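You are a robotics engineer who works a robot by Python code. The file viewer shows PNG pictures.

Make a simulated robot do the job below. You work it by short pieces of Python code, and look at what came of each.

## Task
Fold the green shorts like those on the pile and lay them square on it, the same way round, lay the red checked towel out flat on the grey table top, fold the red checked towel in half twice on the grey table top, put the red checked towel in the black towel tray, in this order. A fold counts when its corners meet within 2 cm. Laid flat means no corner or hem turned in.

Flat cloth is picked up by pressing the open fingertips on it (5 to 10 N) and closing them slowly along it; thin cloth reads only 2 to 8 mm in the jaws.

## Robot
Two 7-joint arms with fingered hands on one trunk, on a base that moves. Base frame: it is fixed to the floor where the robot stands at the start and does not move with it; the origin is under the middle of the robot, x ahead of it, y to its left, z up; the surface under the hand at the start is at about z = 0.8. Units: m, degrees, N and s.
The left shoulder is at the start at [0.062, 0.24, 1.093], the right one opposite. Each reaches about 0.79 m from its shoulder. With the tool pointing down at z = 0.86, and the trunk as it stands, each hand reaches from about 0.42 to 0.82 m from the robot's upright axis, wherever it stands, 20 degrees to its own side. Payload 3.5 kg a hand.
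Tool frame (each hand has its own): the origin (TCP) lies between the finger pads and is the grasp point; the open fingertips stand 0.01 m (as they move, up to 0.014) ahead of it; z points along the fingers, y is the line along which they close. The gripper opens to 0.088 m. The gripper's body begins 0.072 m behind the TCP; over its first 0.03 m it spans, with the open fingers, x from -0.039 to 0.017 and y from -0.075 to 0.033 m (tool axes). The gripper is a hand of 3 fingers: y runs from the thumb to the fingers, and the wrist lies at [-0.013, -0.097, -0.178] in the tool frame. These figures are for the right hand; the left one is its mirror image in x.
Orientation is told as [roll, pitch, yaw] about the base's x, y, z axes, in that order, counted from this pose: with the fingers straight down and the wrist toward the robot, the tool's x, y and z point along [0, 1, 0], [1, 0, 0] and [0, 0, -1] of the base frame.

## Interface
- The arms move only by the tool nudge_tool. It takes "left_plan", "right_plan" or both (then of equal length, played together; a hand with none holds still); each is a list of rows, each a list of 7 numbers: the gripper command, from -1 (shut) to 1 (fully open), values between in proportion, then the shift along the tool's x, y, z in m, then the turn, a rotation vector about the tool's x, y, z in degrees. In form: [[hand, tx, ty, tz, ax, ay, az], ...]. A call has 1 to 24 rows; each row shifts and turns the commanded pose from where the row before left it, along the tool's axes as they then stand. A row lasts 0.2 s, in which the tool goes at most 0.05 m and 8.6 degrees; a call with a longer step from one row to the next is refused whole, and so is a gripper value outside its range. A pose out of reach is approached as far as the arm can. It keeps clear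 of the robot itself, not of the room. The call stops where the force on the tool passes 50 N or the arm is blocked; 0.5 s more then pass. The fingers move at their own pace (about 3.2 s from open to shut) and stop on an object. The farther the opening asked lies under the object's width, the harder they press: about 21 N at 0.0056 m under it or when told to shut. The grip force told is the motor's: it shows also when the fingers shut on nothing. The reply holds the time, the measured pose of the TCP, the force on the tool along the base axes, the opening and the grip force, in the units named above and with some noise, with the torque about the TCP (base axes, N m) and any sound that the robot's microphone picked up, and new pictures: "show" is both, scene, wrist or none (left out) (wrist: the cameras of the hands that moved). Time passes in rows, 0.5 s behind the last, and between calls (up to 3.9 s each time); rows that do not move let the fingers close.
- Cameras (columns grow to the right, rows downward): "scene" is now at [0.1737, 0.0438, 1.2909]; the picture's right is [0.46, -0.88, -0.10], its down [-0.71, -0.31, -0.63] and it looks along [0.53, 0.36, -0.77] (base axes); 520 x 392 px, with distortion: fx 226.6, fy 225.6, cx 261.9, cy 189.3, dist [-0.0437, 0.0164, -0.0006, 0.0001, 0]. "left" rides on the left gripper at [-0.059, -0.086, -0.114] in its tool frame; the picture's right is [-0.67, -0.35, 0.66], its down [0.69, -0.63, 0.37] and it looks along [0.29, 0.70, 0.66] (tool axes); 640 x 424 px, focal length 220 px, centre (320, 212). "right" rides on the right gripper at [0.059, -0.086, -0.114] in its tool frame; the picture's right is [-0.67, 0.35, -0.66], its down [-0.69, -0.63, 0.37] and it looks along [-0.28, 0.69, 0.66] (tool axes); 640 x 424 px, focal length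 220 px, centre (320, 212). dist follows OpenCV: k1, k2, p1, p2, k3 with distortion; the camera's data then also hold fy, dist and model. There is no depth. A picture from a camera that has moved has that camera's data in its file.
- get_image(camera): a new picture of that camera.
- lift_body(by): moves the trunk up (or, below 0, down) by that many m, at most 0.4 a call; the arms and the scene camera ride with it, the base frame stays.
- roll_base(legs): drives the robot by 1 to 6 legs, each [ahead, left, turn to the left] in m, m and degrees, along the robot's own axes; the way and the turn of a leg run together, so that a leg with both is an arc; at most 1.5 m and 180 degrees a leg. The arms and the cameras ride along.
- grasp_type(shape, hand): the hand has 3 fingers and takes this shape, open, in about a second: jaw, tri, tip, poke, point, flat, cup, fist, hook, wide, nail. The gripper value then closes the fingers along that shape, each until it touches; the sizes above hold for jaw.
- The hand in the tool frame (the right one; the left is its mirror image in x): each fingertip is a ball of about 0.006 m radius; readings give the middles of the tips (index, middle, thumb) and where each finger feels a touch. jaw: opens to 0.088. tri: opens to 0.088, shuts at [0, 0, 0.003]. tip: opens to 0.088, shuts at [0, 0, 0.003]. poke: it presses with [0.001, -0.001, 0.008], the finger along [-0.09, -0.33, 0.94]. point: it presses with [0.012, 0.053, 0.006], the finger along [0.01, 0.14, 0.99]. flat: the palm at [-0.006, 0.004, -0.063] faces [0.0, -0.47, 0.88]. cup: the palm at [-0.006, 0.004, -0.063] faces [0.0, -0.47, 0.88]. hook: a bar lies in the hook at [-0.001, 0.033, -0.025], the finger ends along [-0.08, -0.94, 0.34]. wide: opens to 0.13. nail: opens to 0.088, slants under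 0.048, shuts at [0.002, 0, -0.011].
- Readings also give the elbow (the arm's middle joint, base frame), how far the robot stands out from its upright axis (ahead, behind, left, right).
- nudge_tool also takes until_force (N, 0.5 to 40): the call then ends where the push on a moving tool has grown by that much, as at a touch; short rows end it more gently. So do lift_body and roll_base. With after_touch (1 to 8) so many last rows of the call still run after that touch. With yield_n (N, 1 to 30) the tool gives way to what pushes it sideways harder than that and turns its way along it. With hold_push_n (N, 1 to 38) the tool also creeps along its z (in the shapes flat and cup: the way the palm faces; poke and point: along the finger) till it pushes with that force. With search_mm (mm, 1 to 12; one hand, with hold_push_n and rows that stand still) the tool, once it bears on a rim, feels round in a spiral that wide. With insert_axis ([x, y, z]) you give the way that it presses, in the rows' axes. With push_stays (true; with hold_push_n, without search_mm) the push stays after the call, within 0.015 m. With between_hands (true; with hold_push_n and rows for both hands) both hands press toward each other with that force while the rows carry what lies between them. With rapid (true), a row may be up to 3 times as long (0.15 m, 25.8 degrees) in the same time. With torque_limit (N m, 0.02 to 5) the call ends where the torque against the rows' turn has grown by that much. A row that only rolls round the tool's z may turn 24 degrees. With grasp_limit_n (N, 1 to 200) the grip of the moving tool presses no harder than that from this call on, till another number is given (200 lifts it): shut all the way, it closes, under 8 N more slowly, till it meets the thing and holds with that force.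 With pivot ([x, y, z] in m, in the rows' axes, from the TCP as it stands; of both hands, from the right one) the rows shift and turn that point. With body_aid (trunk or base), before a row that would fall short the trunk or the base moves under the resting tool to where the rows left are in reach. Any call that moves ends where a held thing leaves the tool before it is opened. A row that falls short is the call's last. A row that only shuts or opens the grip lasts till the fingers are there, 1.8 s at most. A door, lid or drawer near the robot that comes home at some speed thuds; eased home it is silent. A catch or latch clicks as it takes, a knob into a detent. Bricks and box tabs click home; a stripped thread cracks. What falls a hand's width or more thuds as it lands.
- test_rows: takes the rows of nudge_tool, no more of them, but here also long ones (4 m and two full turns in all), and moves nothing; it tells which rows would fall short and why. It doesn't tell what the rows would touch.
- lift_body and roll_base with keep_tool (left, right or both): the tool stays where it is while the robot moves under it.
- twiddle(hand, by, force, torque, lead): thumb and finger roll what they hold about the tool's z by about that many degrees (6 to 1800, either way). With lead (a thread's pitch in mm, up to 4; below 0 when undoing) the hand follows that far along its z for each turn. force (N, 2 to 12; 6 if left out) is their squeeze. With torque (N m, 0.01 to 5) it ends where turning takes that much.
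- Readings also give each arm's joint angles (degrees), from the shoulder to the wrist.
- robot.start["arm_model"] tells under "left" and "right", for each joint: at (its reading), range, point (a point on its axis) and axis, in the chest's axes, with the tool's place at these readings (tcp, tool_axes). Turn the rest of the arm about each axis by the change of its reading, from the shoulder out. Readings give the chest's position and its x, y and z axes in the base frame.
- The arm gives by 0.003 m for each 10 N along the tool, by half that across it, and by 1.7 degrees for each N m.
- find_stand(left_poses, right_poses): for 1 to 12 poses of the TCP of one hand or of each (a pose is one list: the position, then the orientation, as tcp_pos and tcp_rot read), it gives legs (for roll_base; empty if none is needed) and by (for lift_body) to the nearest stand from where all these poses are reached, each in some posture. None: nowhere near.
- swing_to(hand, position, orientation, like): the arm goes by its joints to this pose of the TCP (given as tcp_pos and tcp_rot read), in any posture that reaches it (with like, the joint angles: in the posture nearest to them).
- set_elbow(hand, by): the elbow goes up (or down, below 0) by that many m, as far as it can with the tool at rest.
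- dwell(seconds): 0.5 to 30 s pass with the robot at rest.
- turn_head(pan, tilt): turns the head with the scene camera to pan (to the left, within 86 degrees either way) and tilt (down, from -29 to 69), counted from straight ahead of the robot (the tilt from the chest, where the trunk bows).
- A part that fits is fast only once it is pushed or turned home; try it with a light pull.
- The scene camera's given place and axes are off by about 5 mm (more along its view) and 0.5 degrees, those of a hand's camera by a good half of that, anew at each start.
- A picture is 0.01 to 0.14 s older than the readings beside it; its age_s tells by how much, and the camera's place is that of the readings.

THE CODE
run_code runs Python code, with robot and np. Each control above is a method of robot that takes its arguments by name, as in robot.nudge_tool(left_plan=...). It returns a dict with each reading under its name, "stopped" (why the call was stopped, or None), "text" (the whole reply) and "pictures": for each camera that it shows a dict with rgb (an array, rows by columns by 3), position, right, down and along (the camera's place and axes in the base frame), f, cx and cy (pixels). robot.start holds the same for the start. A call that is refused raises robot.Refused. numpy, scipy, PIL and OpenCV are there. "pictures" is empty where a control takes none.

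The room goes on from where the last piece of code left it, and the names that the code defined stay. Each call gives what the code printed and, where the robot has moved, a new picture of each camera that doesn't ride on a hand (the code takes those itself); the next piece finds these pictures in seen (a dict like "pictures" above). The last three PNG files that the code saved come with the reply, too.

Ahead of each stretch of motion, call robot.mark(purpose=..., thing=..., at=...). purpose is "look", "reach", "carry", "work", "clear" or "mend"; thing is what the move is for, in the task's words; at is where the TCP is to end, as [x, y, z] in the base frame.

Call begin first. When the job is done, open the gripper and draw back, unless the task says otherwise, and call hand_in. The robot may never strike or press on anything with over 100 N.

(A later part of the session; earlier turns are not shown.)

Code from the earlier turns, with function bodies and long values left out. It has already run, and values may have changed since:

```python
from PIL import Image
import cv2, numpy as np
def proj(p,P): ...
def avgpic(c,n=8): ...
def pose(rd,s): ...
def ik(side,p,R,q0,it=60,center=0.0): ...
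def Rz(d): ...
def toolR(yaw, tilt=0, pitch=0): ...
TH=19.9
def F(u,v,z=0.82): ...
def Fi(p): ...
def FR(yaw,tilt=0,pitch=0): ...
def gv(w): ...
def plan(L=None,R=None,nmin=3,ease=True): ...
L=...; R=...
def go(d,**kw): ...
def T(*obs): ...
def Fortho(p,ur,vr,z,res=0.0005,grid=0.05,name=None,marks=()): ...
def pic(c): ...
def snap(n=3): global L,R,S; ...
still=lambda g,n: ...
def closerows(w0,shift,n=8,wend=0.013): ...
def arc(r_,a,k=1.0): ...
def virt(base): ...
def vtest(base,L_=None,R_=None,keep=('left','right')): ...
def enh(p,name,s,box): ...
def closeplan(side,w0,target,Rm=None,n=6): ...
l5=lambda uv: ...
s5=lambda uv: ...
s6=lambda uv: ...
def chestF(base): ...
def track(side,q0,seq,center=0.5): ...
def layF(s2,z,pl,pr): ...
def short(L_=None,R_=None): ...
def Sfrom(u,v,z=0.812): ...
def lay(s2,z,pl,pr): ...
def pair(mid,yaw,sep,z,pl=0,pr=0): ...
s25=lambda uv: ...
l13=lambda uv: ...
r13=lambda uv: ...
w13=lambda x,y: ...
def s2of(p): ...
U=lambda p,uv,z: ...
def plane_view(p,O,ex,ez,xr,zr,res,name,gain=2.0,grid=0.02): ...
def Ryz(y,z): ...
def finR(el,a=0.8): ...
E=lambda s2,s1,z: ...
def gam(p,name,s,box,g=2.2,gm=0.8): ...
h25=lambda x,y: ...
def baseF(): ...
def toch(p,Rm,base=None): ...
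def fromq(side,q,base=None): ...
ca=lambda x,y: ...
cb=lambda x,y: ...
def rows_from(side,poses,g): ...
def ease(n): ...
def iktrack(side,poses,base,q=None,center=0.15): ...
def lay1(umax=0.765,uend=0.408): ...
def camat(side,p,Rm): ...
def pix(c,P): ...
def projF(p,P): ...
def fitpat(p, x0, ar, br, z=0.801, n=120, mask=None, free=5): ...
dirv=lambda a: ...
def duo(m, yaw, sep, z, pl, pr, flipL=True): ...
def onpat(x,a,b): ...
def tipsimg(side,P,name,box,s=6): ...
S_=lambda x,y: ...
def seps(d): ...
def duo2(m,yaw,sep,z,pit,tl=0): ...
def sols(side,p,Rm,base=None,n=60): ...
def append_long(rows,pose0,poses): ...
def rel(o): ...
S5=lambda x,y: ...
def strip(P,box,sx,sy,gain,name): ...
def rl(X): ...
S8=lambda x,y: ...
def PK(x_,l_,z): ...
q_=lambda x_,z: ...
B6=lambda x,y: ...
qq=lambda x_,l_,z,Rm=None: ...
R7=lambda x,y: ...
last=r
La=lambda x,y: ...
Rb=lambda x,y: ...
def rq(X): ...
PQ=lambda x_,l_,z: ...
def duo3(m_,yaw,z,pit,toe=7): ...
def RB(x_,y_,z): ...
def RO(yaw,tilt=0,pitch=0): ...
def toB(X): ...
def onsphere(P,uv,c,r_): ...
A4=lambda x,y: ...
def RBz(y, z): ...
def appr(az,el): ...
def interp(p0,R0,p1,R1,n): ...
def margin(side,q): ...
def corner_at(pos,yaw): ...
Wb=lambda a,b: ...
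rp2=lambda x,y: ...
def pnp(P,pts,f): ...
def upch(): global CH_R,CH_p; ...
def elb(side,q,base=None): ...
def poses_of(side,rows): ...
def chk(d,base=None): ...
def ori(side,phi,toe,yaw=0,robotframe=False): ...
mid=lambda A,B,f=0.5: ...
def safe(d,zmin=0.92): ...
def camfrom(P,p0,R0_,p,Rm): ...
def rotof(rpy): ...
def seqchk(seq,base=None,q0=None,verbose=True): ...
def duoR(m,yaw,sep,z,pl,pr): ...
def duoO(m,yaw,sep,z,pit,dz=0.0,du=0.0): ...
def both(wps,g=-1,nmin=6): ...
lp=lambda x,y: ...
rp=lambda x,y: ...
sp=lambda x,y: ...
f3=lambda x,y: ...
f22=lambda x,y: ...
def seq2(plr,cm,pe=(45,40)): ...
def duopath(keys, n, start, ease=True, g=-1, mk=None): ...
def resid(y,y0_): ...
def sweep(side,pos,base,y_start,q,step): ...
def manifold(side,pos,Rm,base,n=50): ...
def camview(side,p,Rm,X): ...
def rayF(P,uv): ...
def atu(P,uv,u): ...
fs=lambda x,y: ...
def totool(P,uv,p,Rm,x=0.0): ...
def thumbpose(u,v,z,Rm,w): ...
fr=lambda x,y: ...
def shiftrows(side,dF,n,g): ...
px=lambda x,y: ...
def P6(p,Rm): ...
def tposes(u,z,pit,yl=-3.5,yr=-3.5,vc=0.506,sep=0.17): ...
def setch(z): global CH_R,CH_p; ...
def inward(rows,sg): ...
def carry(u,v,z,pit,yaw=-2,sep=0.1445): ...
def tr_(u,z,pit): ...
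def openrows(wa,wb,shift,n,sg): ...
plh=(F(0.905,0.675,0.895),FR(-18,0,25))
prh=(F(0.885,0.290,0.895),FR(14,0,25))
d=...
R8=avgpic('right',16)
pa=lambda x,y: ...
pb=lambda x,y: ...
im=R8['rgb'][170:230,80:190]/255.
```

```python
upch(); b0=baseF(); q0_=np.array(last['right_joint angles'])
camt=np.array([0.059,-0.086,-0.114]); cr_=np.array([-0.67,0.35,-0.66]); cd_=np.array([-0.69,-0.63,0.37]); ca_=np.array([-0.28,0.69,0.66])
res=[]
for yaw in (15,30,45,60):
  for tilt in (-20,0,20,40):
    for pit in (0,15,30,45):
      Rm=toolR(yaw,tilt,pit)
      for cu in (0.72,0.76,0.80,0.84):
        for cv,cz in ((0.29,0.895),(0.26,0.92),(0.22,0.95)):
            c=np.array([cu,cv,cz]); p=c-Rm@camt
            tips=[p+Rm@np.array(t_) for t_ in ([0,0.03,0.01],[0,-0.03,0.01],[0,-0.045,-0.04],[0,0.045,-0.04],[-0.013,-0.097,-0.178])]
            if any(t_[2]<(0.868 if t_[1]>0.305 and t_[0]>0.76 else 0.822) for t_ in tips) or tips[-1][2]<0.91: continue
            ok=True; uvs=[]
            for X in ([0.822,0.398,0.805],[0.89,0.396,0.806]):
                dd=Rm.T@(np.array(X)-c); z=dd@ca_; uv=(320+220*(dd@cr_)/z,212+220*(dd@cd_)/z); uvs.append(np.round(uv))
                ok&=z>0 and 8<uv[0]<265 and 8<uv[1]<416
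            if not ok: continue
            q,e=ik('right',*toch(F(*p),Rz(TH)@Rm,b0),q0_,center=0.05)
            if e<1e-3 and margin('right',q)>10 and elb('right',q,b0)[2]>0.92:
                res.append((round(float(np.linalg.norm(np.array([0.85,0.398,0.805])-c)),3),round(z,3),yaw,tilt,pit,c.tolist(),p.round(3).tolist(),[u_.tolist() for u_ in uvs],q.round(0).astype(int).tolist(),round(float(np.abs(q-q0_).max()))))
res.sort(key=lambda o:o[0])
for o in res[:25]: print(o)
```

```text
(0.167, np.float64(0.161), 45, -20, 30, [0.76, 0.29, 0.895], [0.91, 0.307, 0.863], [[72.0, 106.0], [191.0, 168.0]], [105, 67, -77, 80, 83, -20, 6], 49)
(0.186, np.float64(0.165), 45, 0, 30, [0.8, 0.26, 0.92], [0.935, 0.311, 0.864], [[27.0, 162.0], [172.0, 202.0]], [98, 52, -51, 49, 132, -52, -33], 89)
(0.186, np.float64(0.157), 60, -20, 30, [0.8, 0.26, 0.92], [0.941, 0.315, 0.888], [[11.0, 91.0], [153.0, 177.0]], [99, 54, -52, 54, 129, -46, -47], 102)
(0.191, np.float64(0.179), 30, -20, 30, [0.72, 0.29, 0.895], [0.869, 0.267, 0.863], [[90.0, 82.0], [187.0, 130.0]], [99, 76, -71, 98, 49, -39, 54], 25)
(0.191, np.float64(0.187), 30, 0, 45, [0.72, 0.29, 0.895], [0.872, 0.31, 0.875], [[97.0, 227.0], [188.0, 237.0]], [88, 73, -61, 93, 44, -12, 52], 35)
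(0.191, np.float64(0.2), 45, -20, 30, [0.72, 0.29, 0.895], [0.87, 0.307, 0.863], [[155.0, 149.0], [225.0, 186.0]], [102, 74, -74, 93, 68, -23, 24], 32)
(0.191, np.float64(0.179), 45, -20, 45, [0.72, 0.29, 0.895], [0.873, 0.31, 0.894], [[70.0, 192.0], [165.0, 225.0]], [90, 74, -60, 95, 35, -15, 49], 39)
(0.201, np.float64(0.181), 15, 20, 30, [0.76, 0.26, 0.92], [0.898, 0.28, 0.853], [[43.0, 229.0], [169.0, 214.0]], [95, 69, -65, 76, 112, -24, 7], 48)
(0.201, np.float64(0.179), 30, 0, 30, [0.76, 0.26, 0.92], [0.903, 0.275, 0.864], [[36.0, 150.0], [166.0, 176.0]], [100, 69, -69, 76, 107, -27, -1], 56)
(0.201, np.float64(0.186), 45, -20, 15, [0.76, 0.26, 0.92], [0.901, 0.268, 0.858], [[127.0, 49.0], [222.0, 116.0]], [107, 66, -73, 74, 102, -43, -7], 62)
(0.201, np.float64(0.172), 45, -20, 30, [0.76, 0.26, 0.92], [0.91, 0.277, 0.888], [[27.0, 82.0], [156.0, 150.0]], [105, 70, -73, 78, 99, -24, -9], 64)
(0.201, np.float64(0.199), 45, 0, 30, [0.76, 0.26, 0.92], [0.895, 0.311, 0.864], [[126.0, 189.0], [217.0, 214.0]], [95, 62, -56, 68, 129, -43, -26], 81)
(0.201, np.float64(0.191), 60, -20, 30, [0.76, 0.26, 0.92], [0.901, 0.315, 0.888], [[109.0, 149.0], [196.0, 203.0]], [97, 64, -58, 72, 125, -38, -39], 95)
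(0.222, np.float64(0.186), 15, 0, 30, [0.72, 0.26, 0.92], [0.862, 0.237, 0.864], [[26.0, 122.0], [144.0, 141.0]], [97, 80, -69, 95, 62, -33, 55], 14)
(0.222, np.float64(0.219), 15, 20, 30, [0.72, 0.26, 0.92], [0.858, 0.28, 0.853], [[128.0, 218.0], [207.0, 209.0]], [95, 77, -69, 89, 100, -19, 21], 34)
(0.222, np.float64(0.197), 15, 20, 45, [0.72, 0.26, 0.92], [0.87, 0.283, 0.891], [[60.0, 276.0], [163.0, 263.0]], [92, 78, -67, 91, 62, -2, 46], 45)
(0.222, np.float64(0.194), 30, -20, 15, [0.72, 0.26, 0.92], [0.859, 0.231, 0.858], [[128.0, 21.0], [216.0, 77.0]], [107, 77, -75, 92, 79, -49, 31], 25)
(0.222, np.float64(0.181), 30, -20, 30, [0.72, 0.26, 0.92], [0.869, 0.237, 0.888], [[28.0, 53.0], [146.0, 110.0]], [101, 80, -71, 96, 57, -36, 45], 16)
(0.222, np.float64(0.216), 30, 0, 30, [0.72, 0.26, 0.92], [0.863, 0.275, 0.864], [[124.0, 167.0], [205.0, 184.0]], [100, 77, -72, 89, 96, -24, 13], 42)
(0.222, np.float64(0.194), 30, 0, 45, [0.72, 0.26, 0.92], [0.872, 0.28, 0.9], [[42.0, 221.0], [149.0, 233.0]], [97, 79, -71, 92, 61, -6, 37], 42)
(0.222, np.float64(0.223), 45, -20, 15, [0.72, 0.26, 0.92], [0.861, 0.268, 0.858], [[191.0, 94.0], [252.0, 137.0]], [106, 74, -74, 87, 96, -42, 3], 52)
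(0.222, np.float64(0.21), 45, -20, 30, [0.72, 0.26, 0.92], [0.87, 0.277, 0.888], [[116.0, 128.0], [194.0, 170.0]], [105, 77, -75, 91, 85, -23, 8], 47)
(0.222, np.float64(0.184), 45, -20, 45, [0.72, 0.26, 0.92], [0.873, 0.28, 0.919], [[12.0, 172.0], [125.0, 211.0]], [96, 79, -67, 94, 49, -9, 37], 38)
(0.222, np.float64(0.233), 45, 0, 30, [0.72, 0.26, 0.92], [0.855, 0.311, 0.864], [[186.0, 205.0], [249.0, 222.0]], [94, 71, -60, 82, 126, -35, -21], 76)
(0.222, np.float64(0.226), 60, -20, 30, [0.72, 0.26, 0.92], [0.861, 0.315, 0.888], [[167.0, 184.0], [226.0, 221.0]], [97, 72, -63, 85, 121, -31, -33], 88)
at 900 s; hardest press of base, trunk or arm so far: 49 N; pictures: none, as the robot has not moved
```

```python
Rm=toolR(38,-15,28); c=np.array([0.757,0.278,0.908]); p=c-Rm@camt; print(p)
print([camview('right',F(*p),Rz(TH)@Rm,X) for X in ([0.822,0.398,0.805],[0.89,0.396,0.806])])
d=plan(R=[(1,F(*p),Rz(TH)@Rm,gv(0.05))],nmin=5)
Rold=R8
if safe(d,0.92):
    robot.mark(purpose='look',thing='red checked towel',at=list(map(float,F(*p))))
    r=go(d); R8=avgpic('right',16); R=R8
    gam(R8,'a.png',2,(0,0,640,424),1.7)
    uv=np.array(proj(R8,F(0.86,0.398,0.807))).reshape(-1).astype(int); print(uv)
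    box=(max(0,uv[0]-80),max(0,uv[1]-55),uv[0]+80,uv[1]+45); print(box)
    gam(R8,'b.png',8,box,2.0,0.7)
```

```text
[0.9052 0.284  0.8646]
[(array([0.757, 0.278, 0.908]), (53, 97)), (array([0.757, 0.278, 0.908]), (179, 152))]
right 5 ikerr 0.0 margin 57.0 elbow z over table 0.971 min 0.971 end q [102, 69, -71, 81, 85, -29, 11]
SAFE
L F [0.9045 0.6754 0.8956] rot [0.1, -25.2, 1.8] f [0.1, 2.8, 0.1] w 0.0612 gf 0.0 q [107.3, 68.8, -69.8, 88.4, 70.8, -49.7, 58.6]
R F [0.9055 0.2841 0.8641] rot [-14.9, -28.1, 58.0] f [-1.2, -1.3, 0.1] w 0.0508 gf 0.1 q [103.1, 69.6, -72.4, 81.0, 85.5, -27.5, 11.0]
base F [0.1229 0.5234] -2.3 chest [0.0323, 0.564, 0.9518] head [-0.1, 21.9] t 902.0 stopped None
  >> right joints allow a turn about the tool's z of: [0.0, 0.0]
  >> hardest press of base, trunk or arm so far: 49 N
  >> stops so far: 1
[143 134]
(np.int64(63), np.int64(79), np.int64(223), np.int64(179))
at 902 s; hardest press of base, trunk or arm so far: 49 N; pictures: scene, a.png, b.png
```

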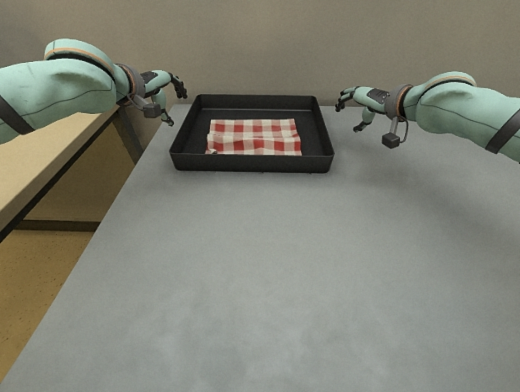

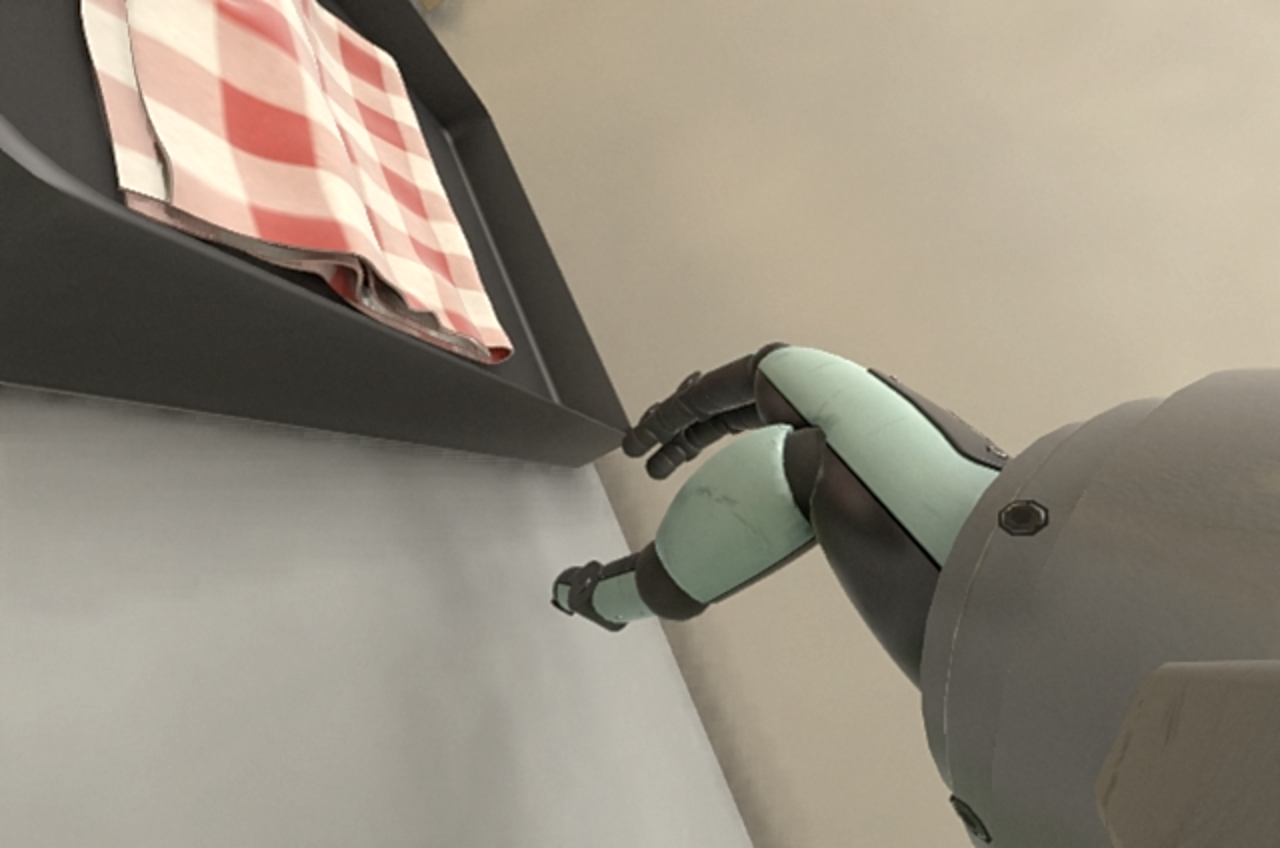

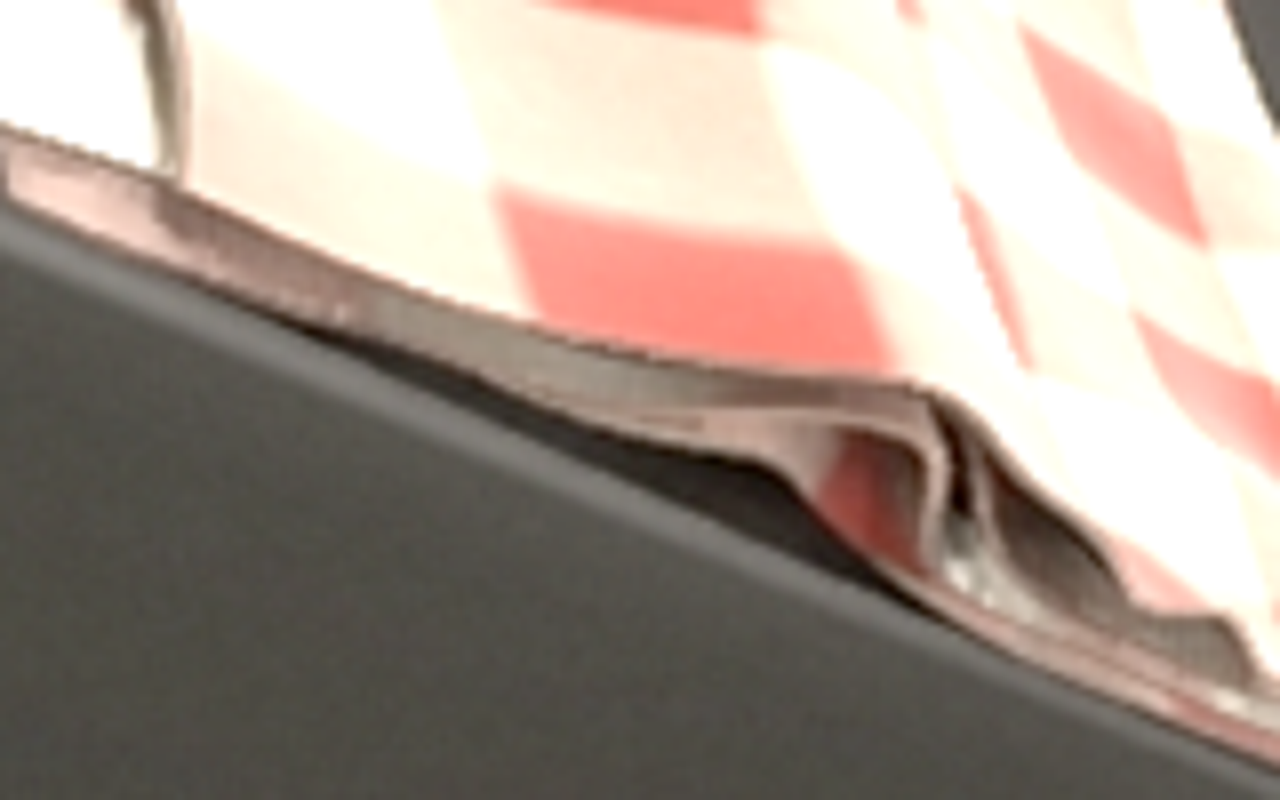

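```python
R16=avgpic('right',30)
im=R16['rgb'][92:150,58:170]/255.; Image.fromarray(np.clip(255*(2.2*im)**0.9,0,255).astype(np.uint8)).resize((1344,696),Image.LANCZOS).save('a.png')
red=(R16['rgb'][92:150,58:170,0].astype(float)-R16['rgb'][92:150,58:170,1])/(R16['rgb'][92:150,58:170,0].astype(float)+15)
Image.fromarray(np.clip(255*red/0.4,0,255).astype(np.uint8)).resize((1344,696),Image.NEAREST).save('b.png')
pc=lambda x,y:(63+x/8-0.5,79+y/8-0.5)
print('B1 red near edge',T((R16,pc(812,503)),(Rold,pb(612,505))))
print('B1 3rd red',T((R16,pc(1170,700)),(Rold,pb(1210,432))))
print('B2 corner',T((R16,pc(2,200)),(Rold,pa(312,632))))
print('T2 corner',T((R16,(59.5,94)),(Rold,pa(185,548))))
print('T1 corner',T((R16,pc(182,192)),(Rold,pa(548,470))))
print('T1 s1',T((R16,pc(540,322)),(Rold,pa(1165,295))),'T1 s2',T((R16,pc(892,375)),(Rold,pb(640,360))))
print('B2 s1',T((R16,pc(360,328)),(Rold,pa(900,450))))
```

```text
B1 red near edge (array([0.8748, 0.3997, 0.807 ]), [0.0001, 0.0001])
B1 3rd red (array([0.9183, 0.3945, 0.806 ]), [0.0001, 0.0001])
B2 corner (array([0.8224, 0.3982, 0.8044]), [0.0001, 0.0001])
T2 corner (array([0.8209, 0.4022, 0.8058]), [0.0002, 0.0002])
T1 corner (array([0.8288, 0.4002, 0.8093]), [0.0001, 0.0001])
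T1 s1 (array([0.849 , 0.4006, 0.8118]), [0.0, 0.0]) T1 s2 (array([0.869 , 0.4001, 0.8233]), [0.0001, 0.0001])
B2 s1 (array([0.841 , 0.3995, 0.8052]), [0.0001, 0.0001])
at 902 s; hardest press of base, trunk or arm so far: 49 N; pictures: a.png, b.png
```

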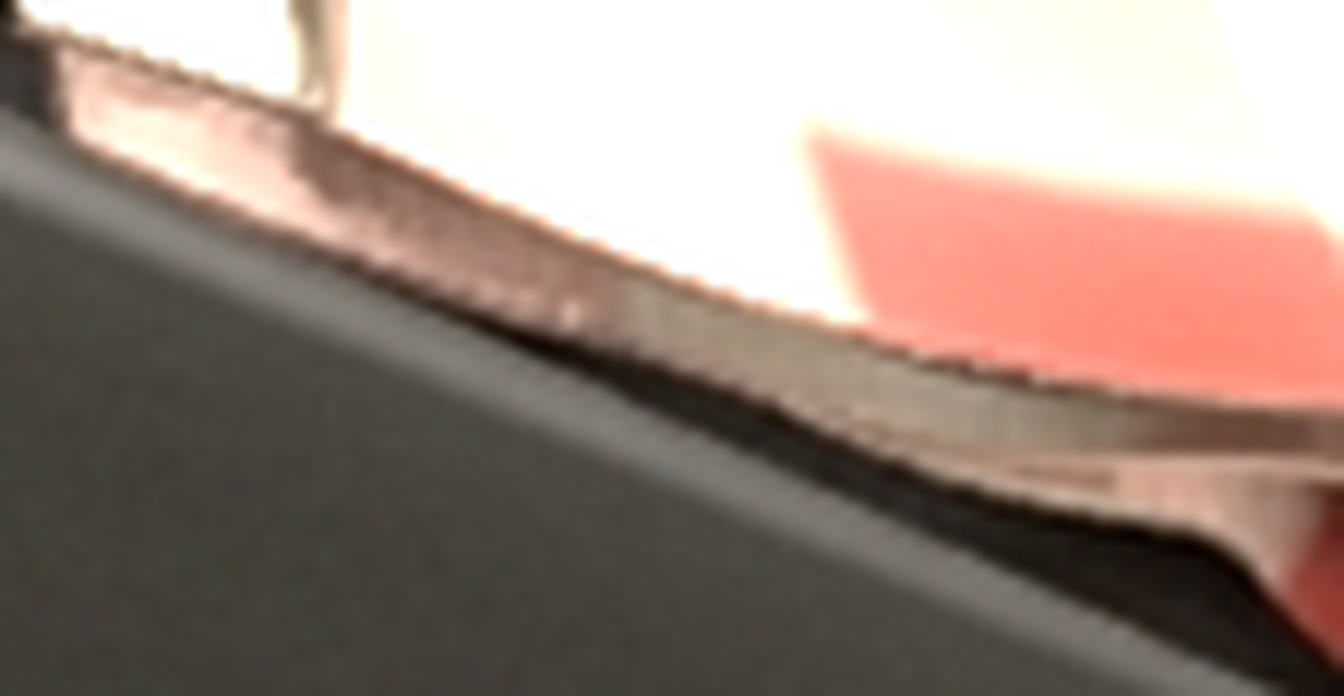

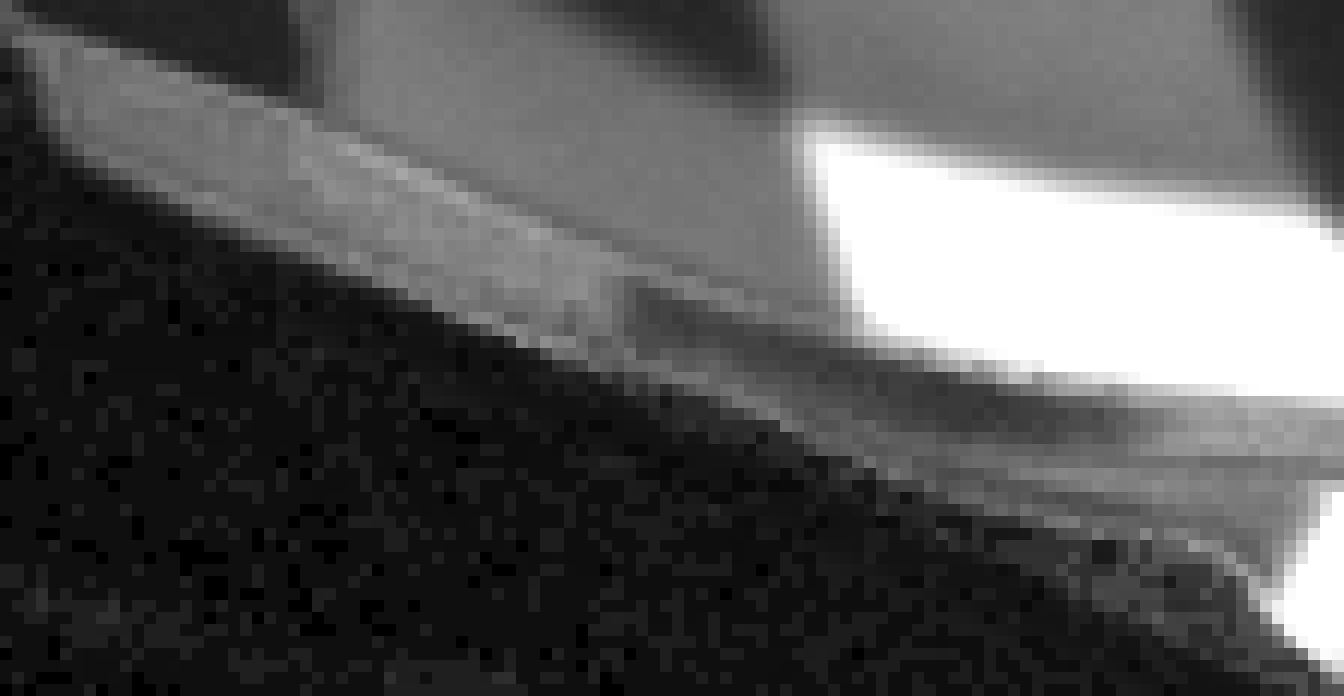

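```python
plh=(F(0.74,0.70,0.975),FR(-15,0,35)); prh=(F(0.72,0.29,0.975),FR(10,0,35))
d=plan(L=[(0.35,F(0.875,0.68,0.945),FR(-17,0,28),1),(1,*plh,1)],R=[(0.35,F(0.87,0.283,0.925),FR(28,-9,30),1),(1,*prh,1)],nmin=10)
if safe(d,0.93):
    robot.mark(purpose='clear',thing='red checked towel',at=list(map(float,prh[0])))
    r=go(d)
    snap(4); gam(S,'a.png',2,(0,0,520,392),1.5); gam(R,'b.png',2,(0,0,640,424),1.6)
    print(np.array(proj(R,F(0.45,-0.5,0.83))).round(0))
```

```text
left 10 ikerr 0.0 margin 13.0 elbow z over table 0.993 min 0.993 end q [104, 95, -57, 131, 66, -65, 88]
right 10 ikerr 0.0 margin 13.0 elbow z over table 0.98 min 0.98 end q [105, 95, -58, 131, 66, -65, 88]
SAFE
L F [0.7397 0.6995 0.9749] rot [0.3, -35.0, 4.7] f [0.4, 3.1, -0.2] w 0.0816 gf 0.1 q [108.9, 95.4, -62.1, 131.1, 65.7, -64.5, 88.6]
R F [0.7192 0.29   0.975 ] rot [0.2, -35.3, 29.6] f [0.2, -1.0, -0.8] w 0.0826 gf 0.0 q [107.9, 96.5, -61.3, 131.7, 65.1, -63.6, 88.8]
base F [0.1229 0.5235] -2.3 chest [0.0305, 0.5636, 0.9525] head [-0.1, 21.9] t 904.4 stopped None
  >> left joints allow a turn about the tool's z of: [30.0, -60.0]
  >> right joints allow a turn about the tool's z of: [60.0, -30.0]
  >> hardest press of base, trunk or arm so far: 49 N
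  >> stops so far: 1
[-10000.  30813.]
at 905 s; hardest press of base, trunk or arm so far: 49 N; pictures: scene, a.png, b.png
```

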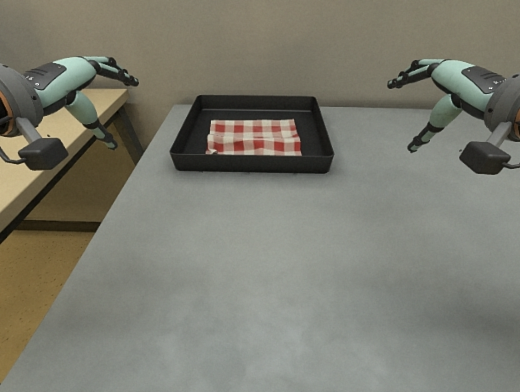

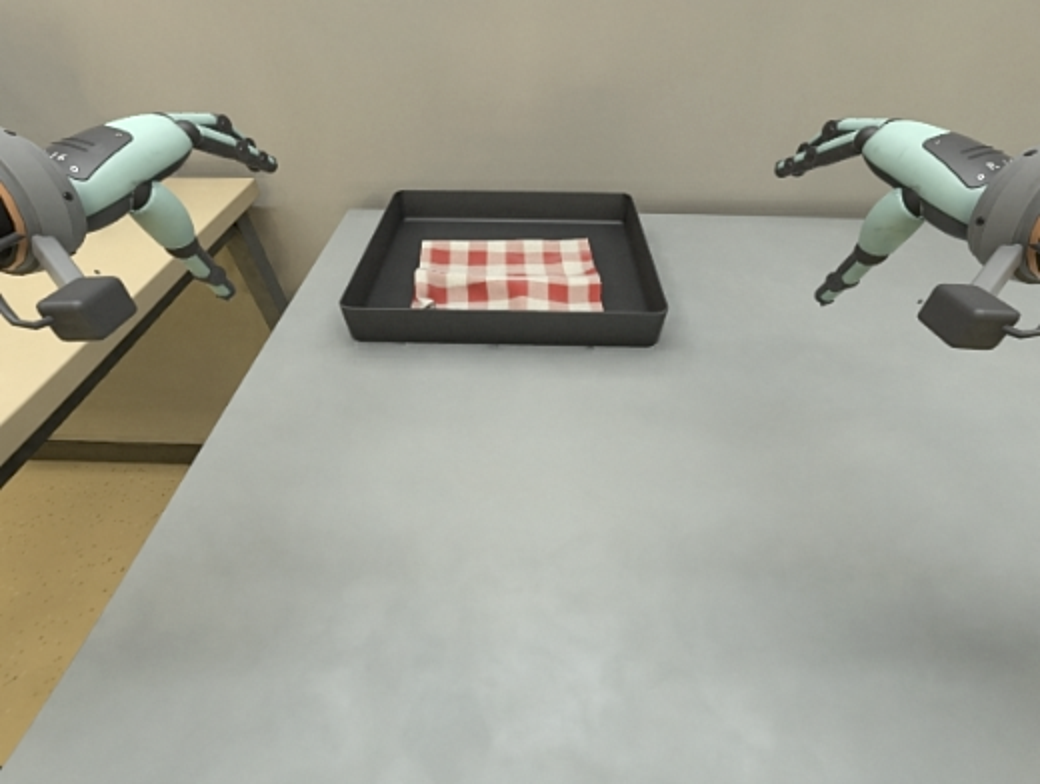

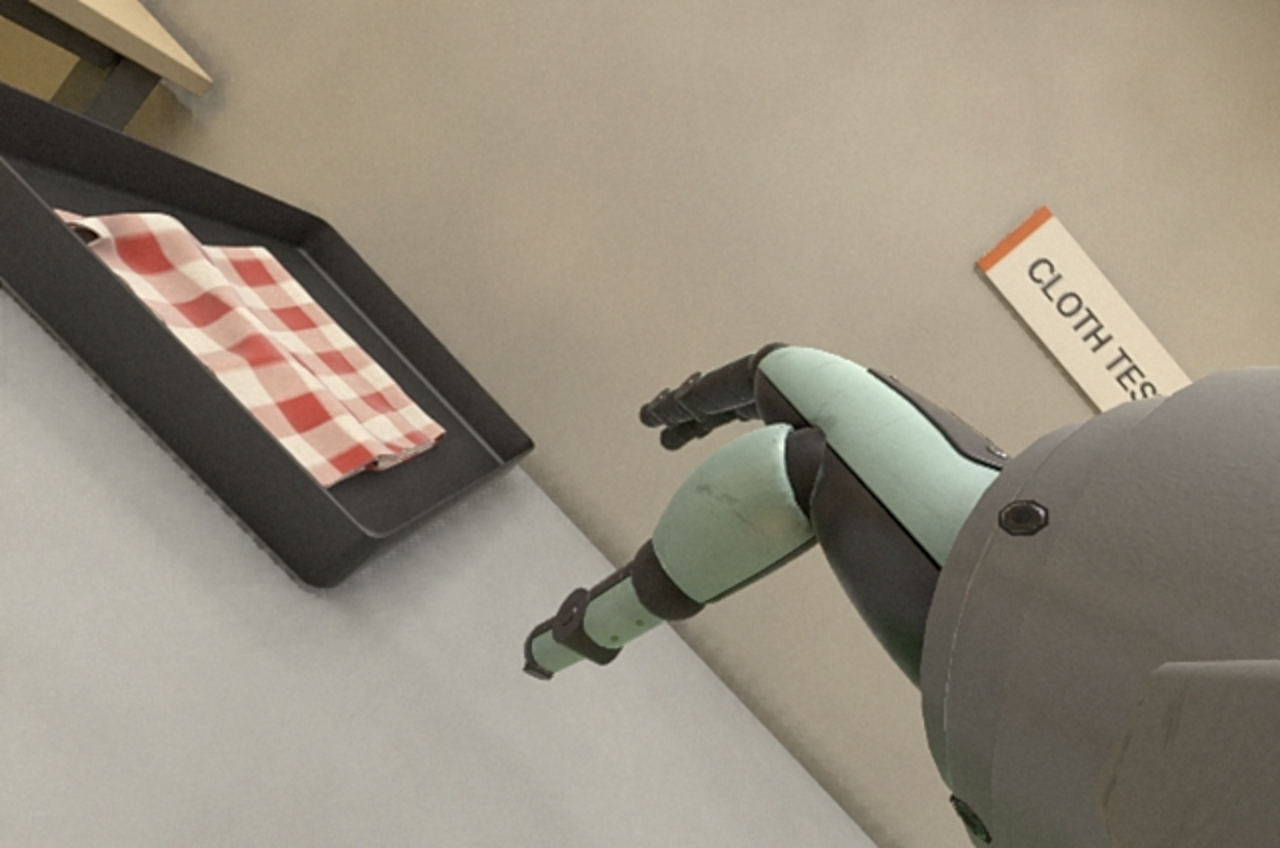

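Request:
hand_in()

```text
Handed in.
```

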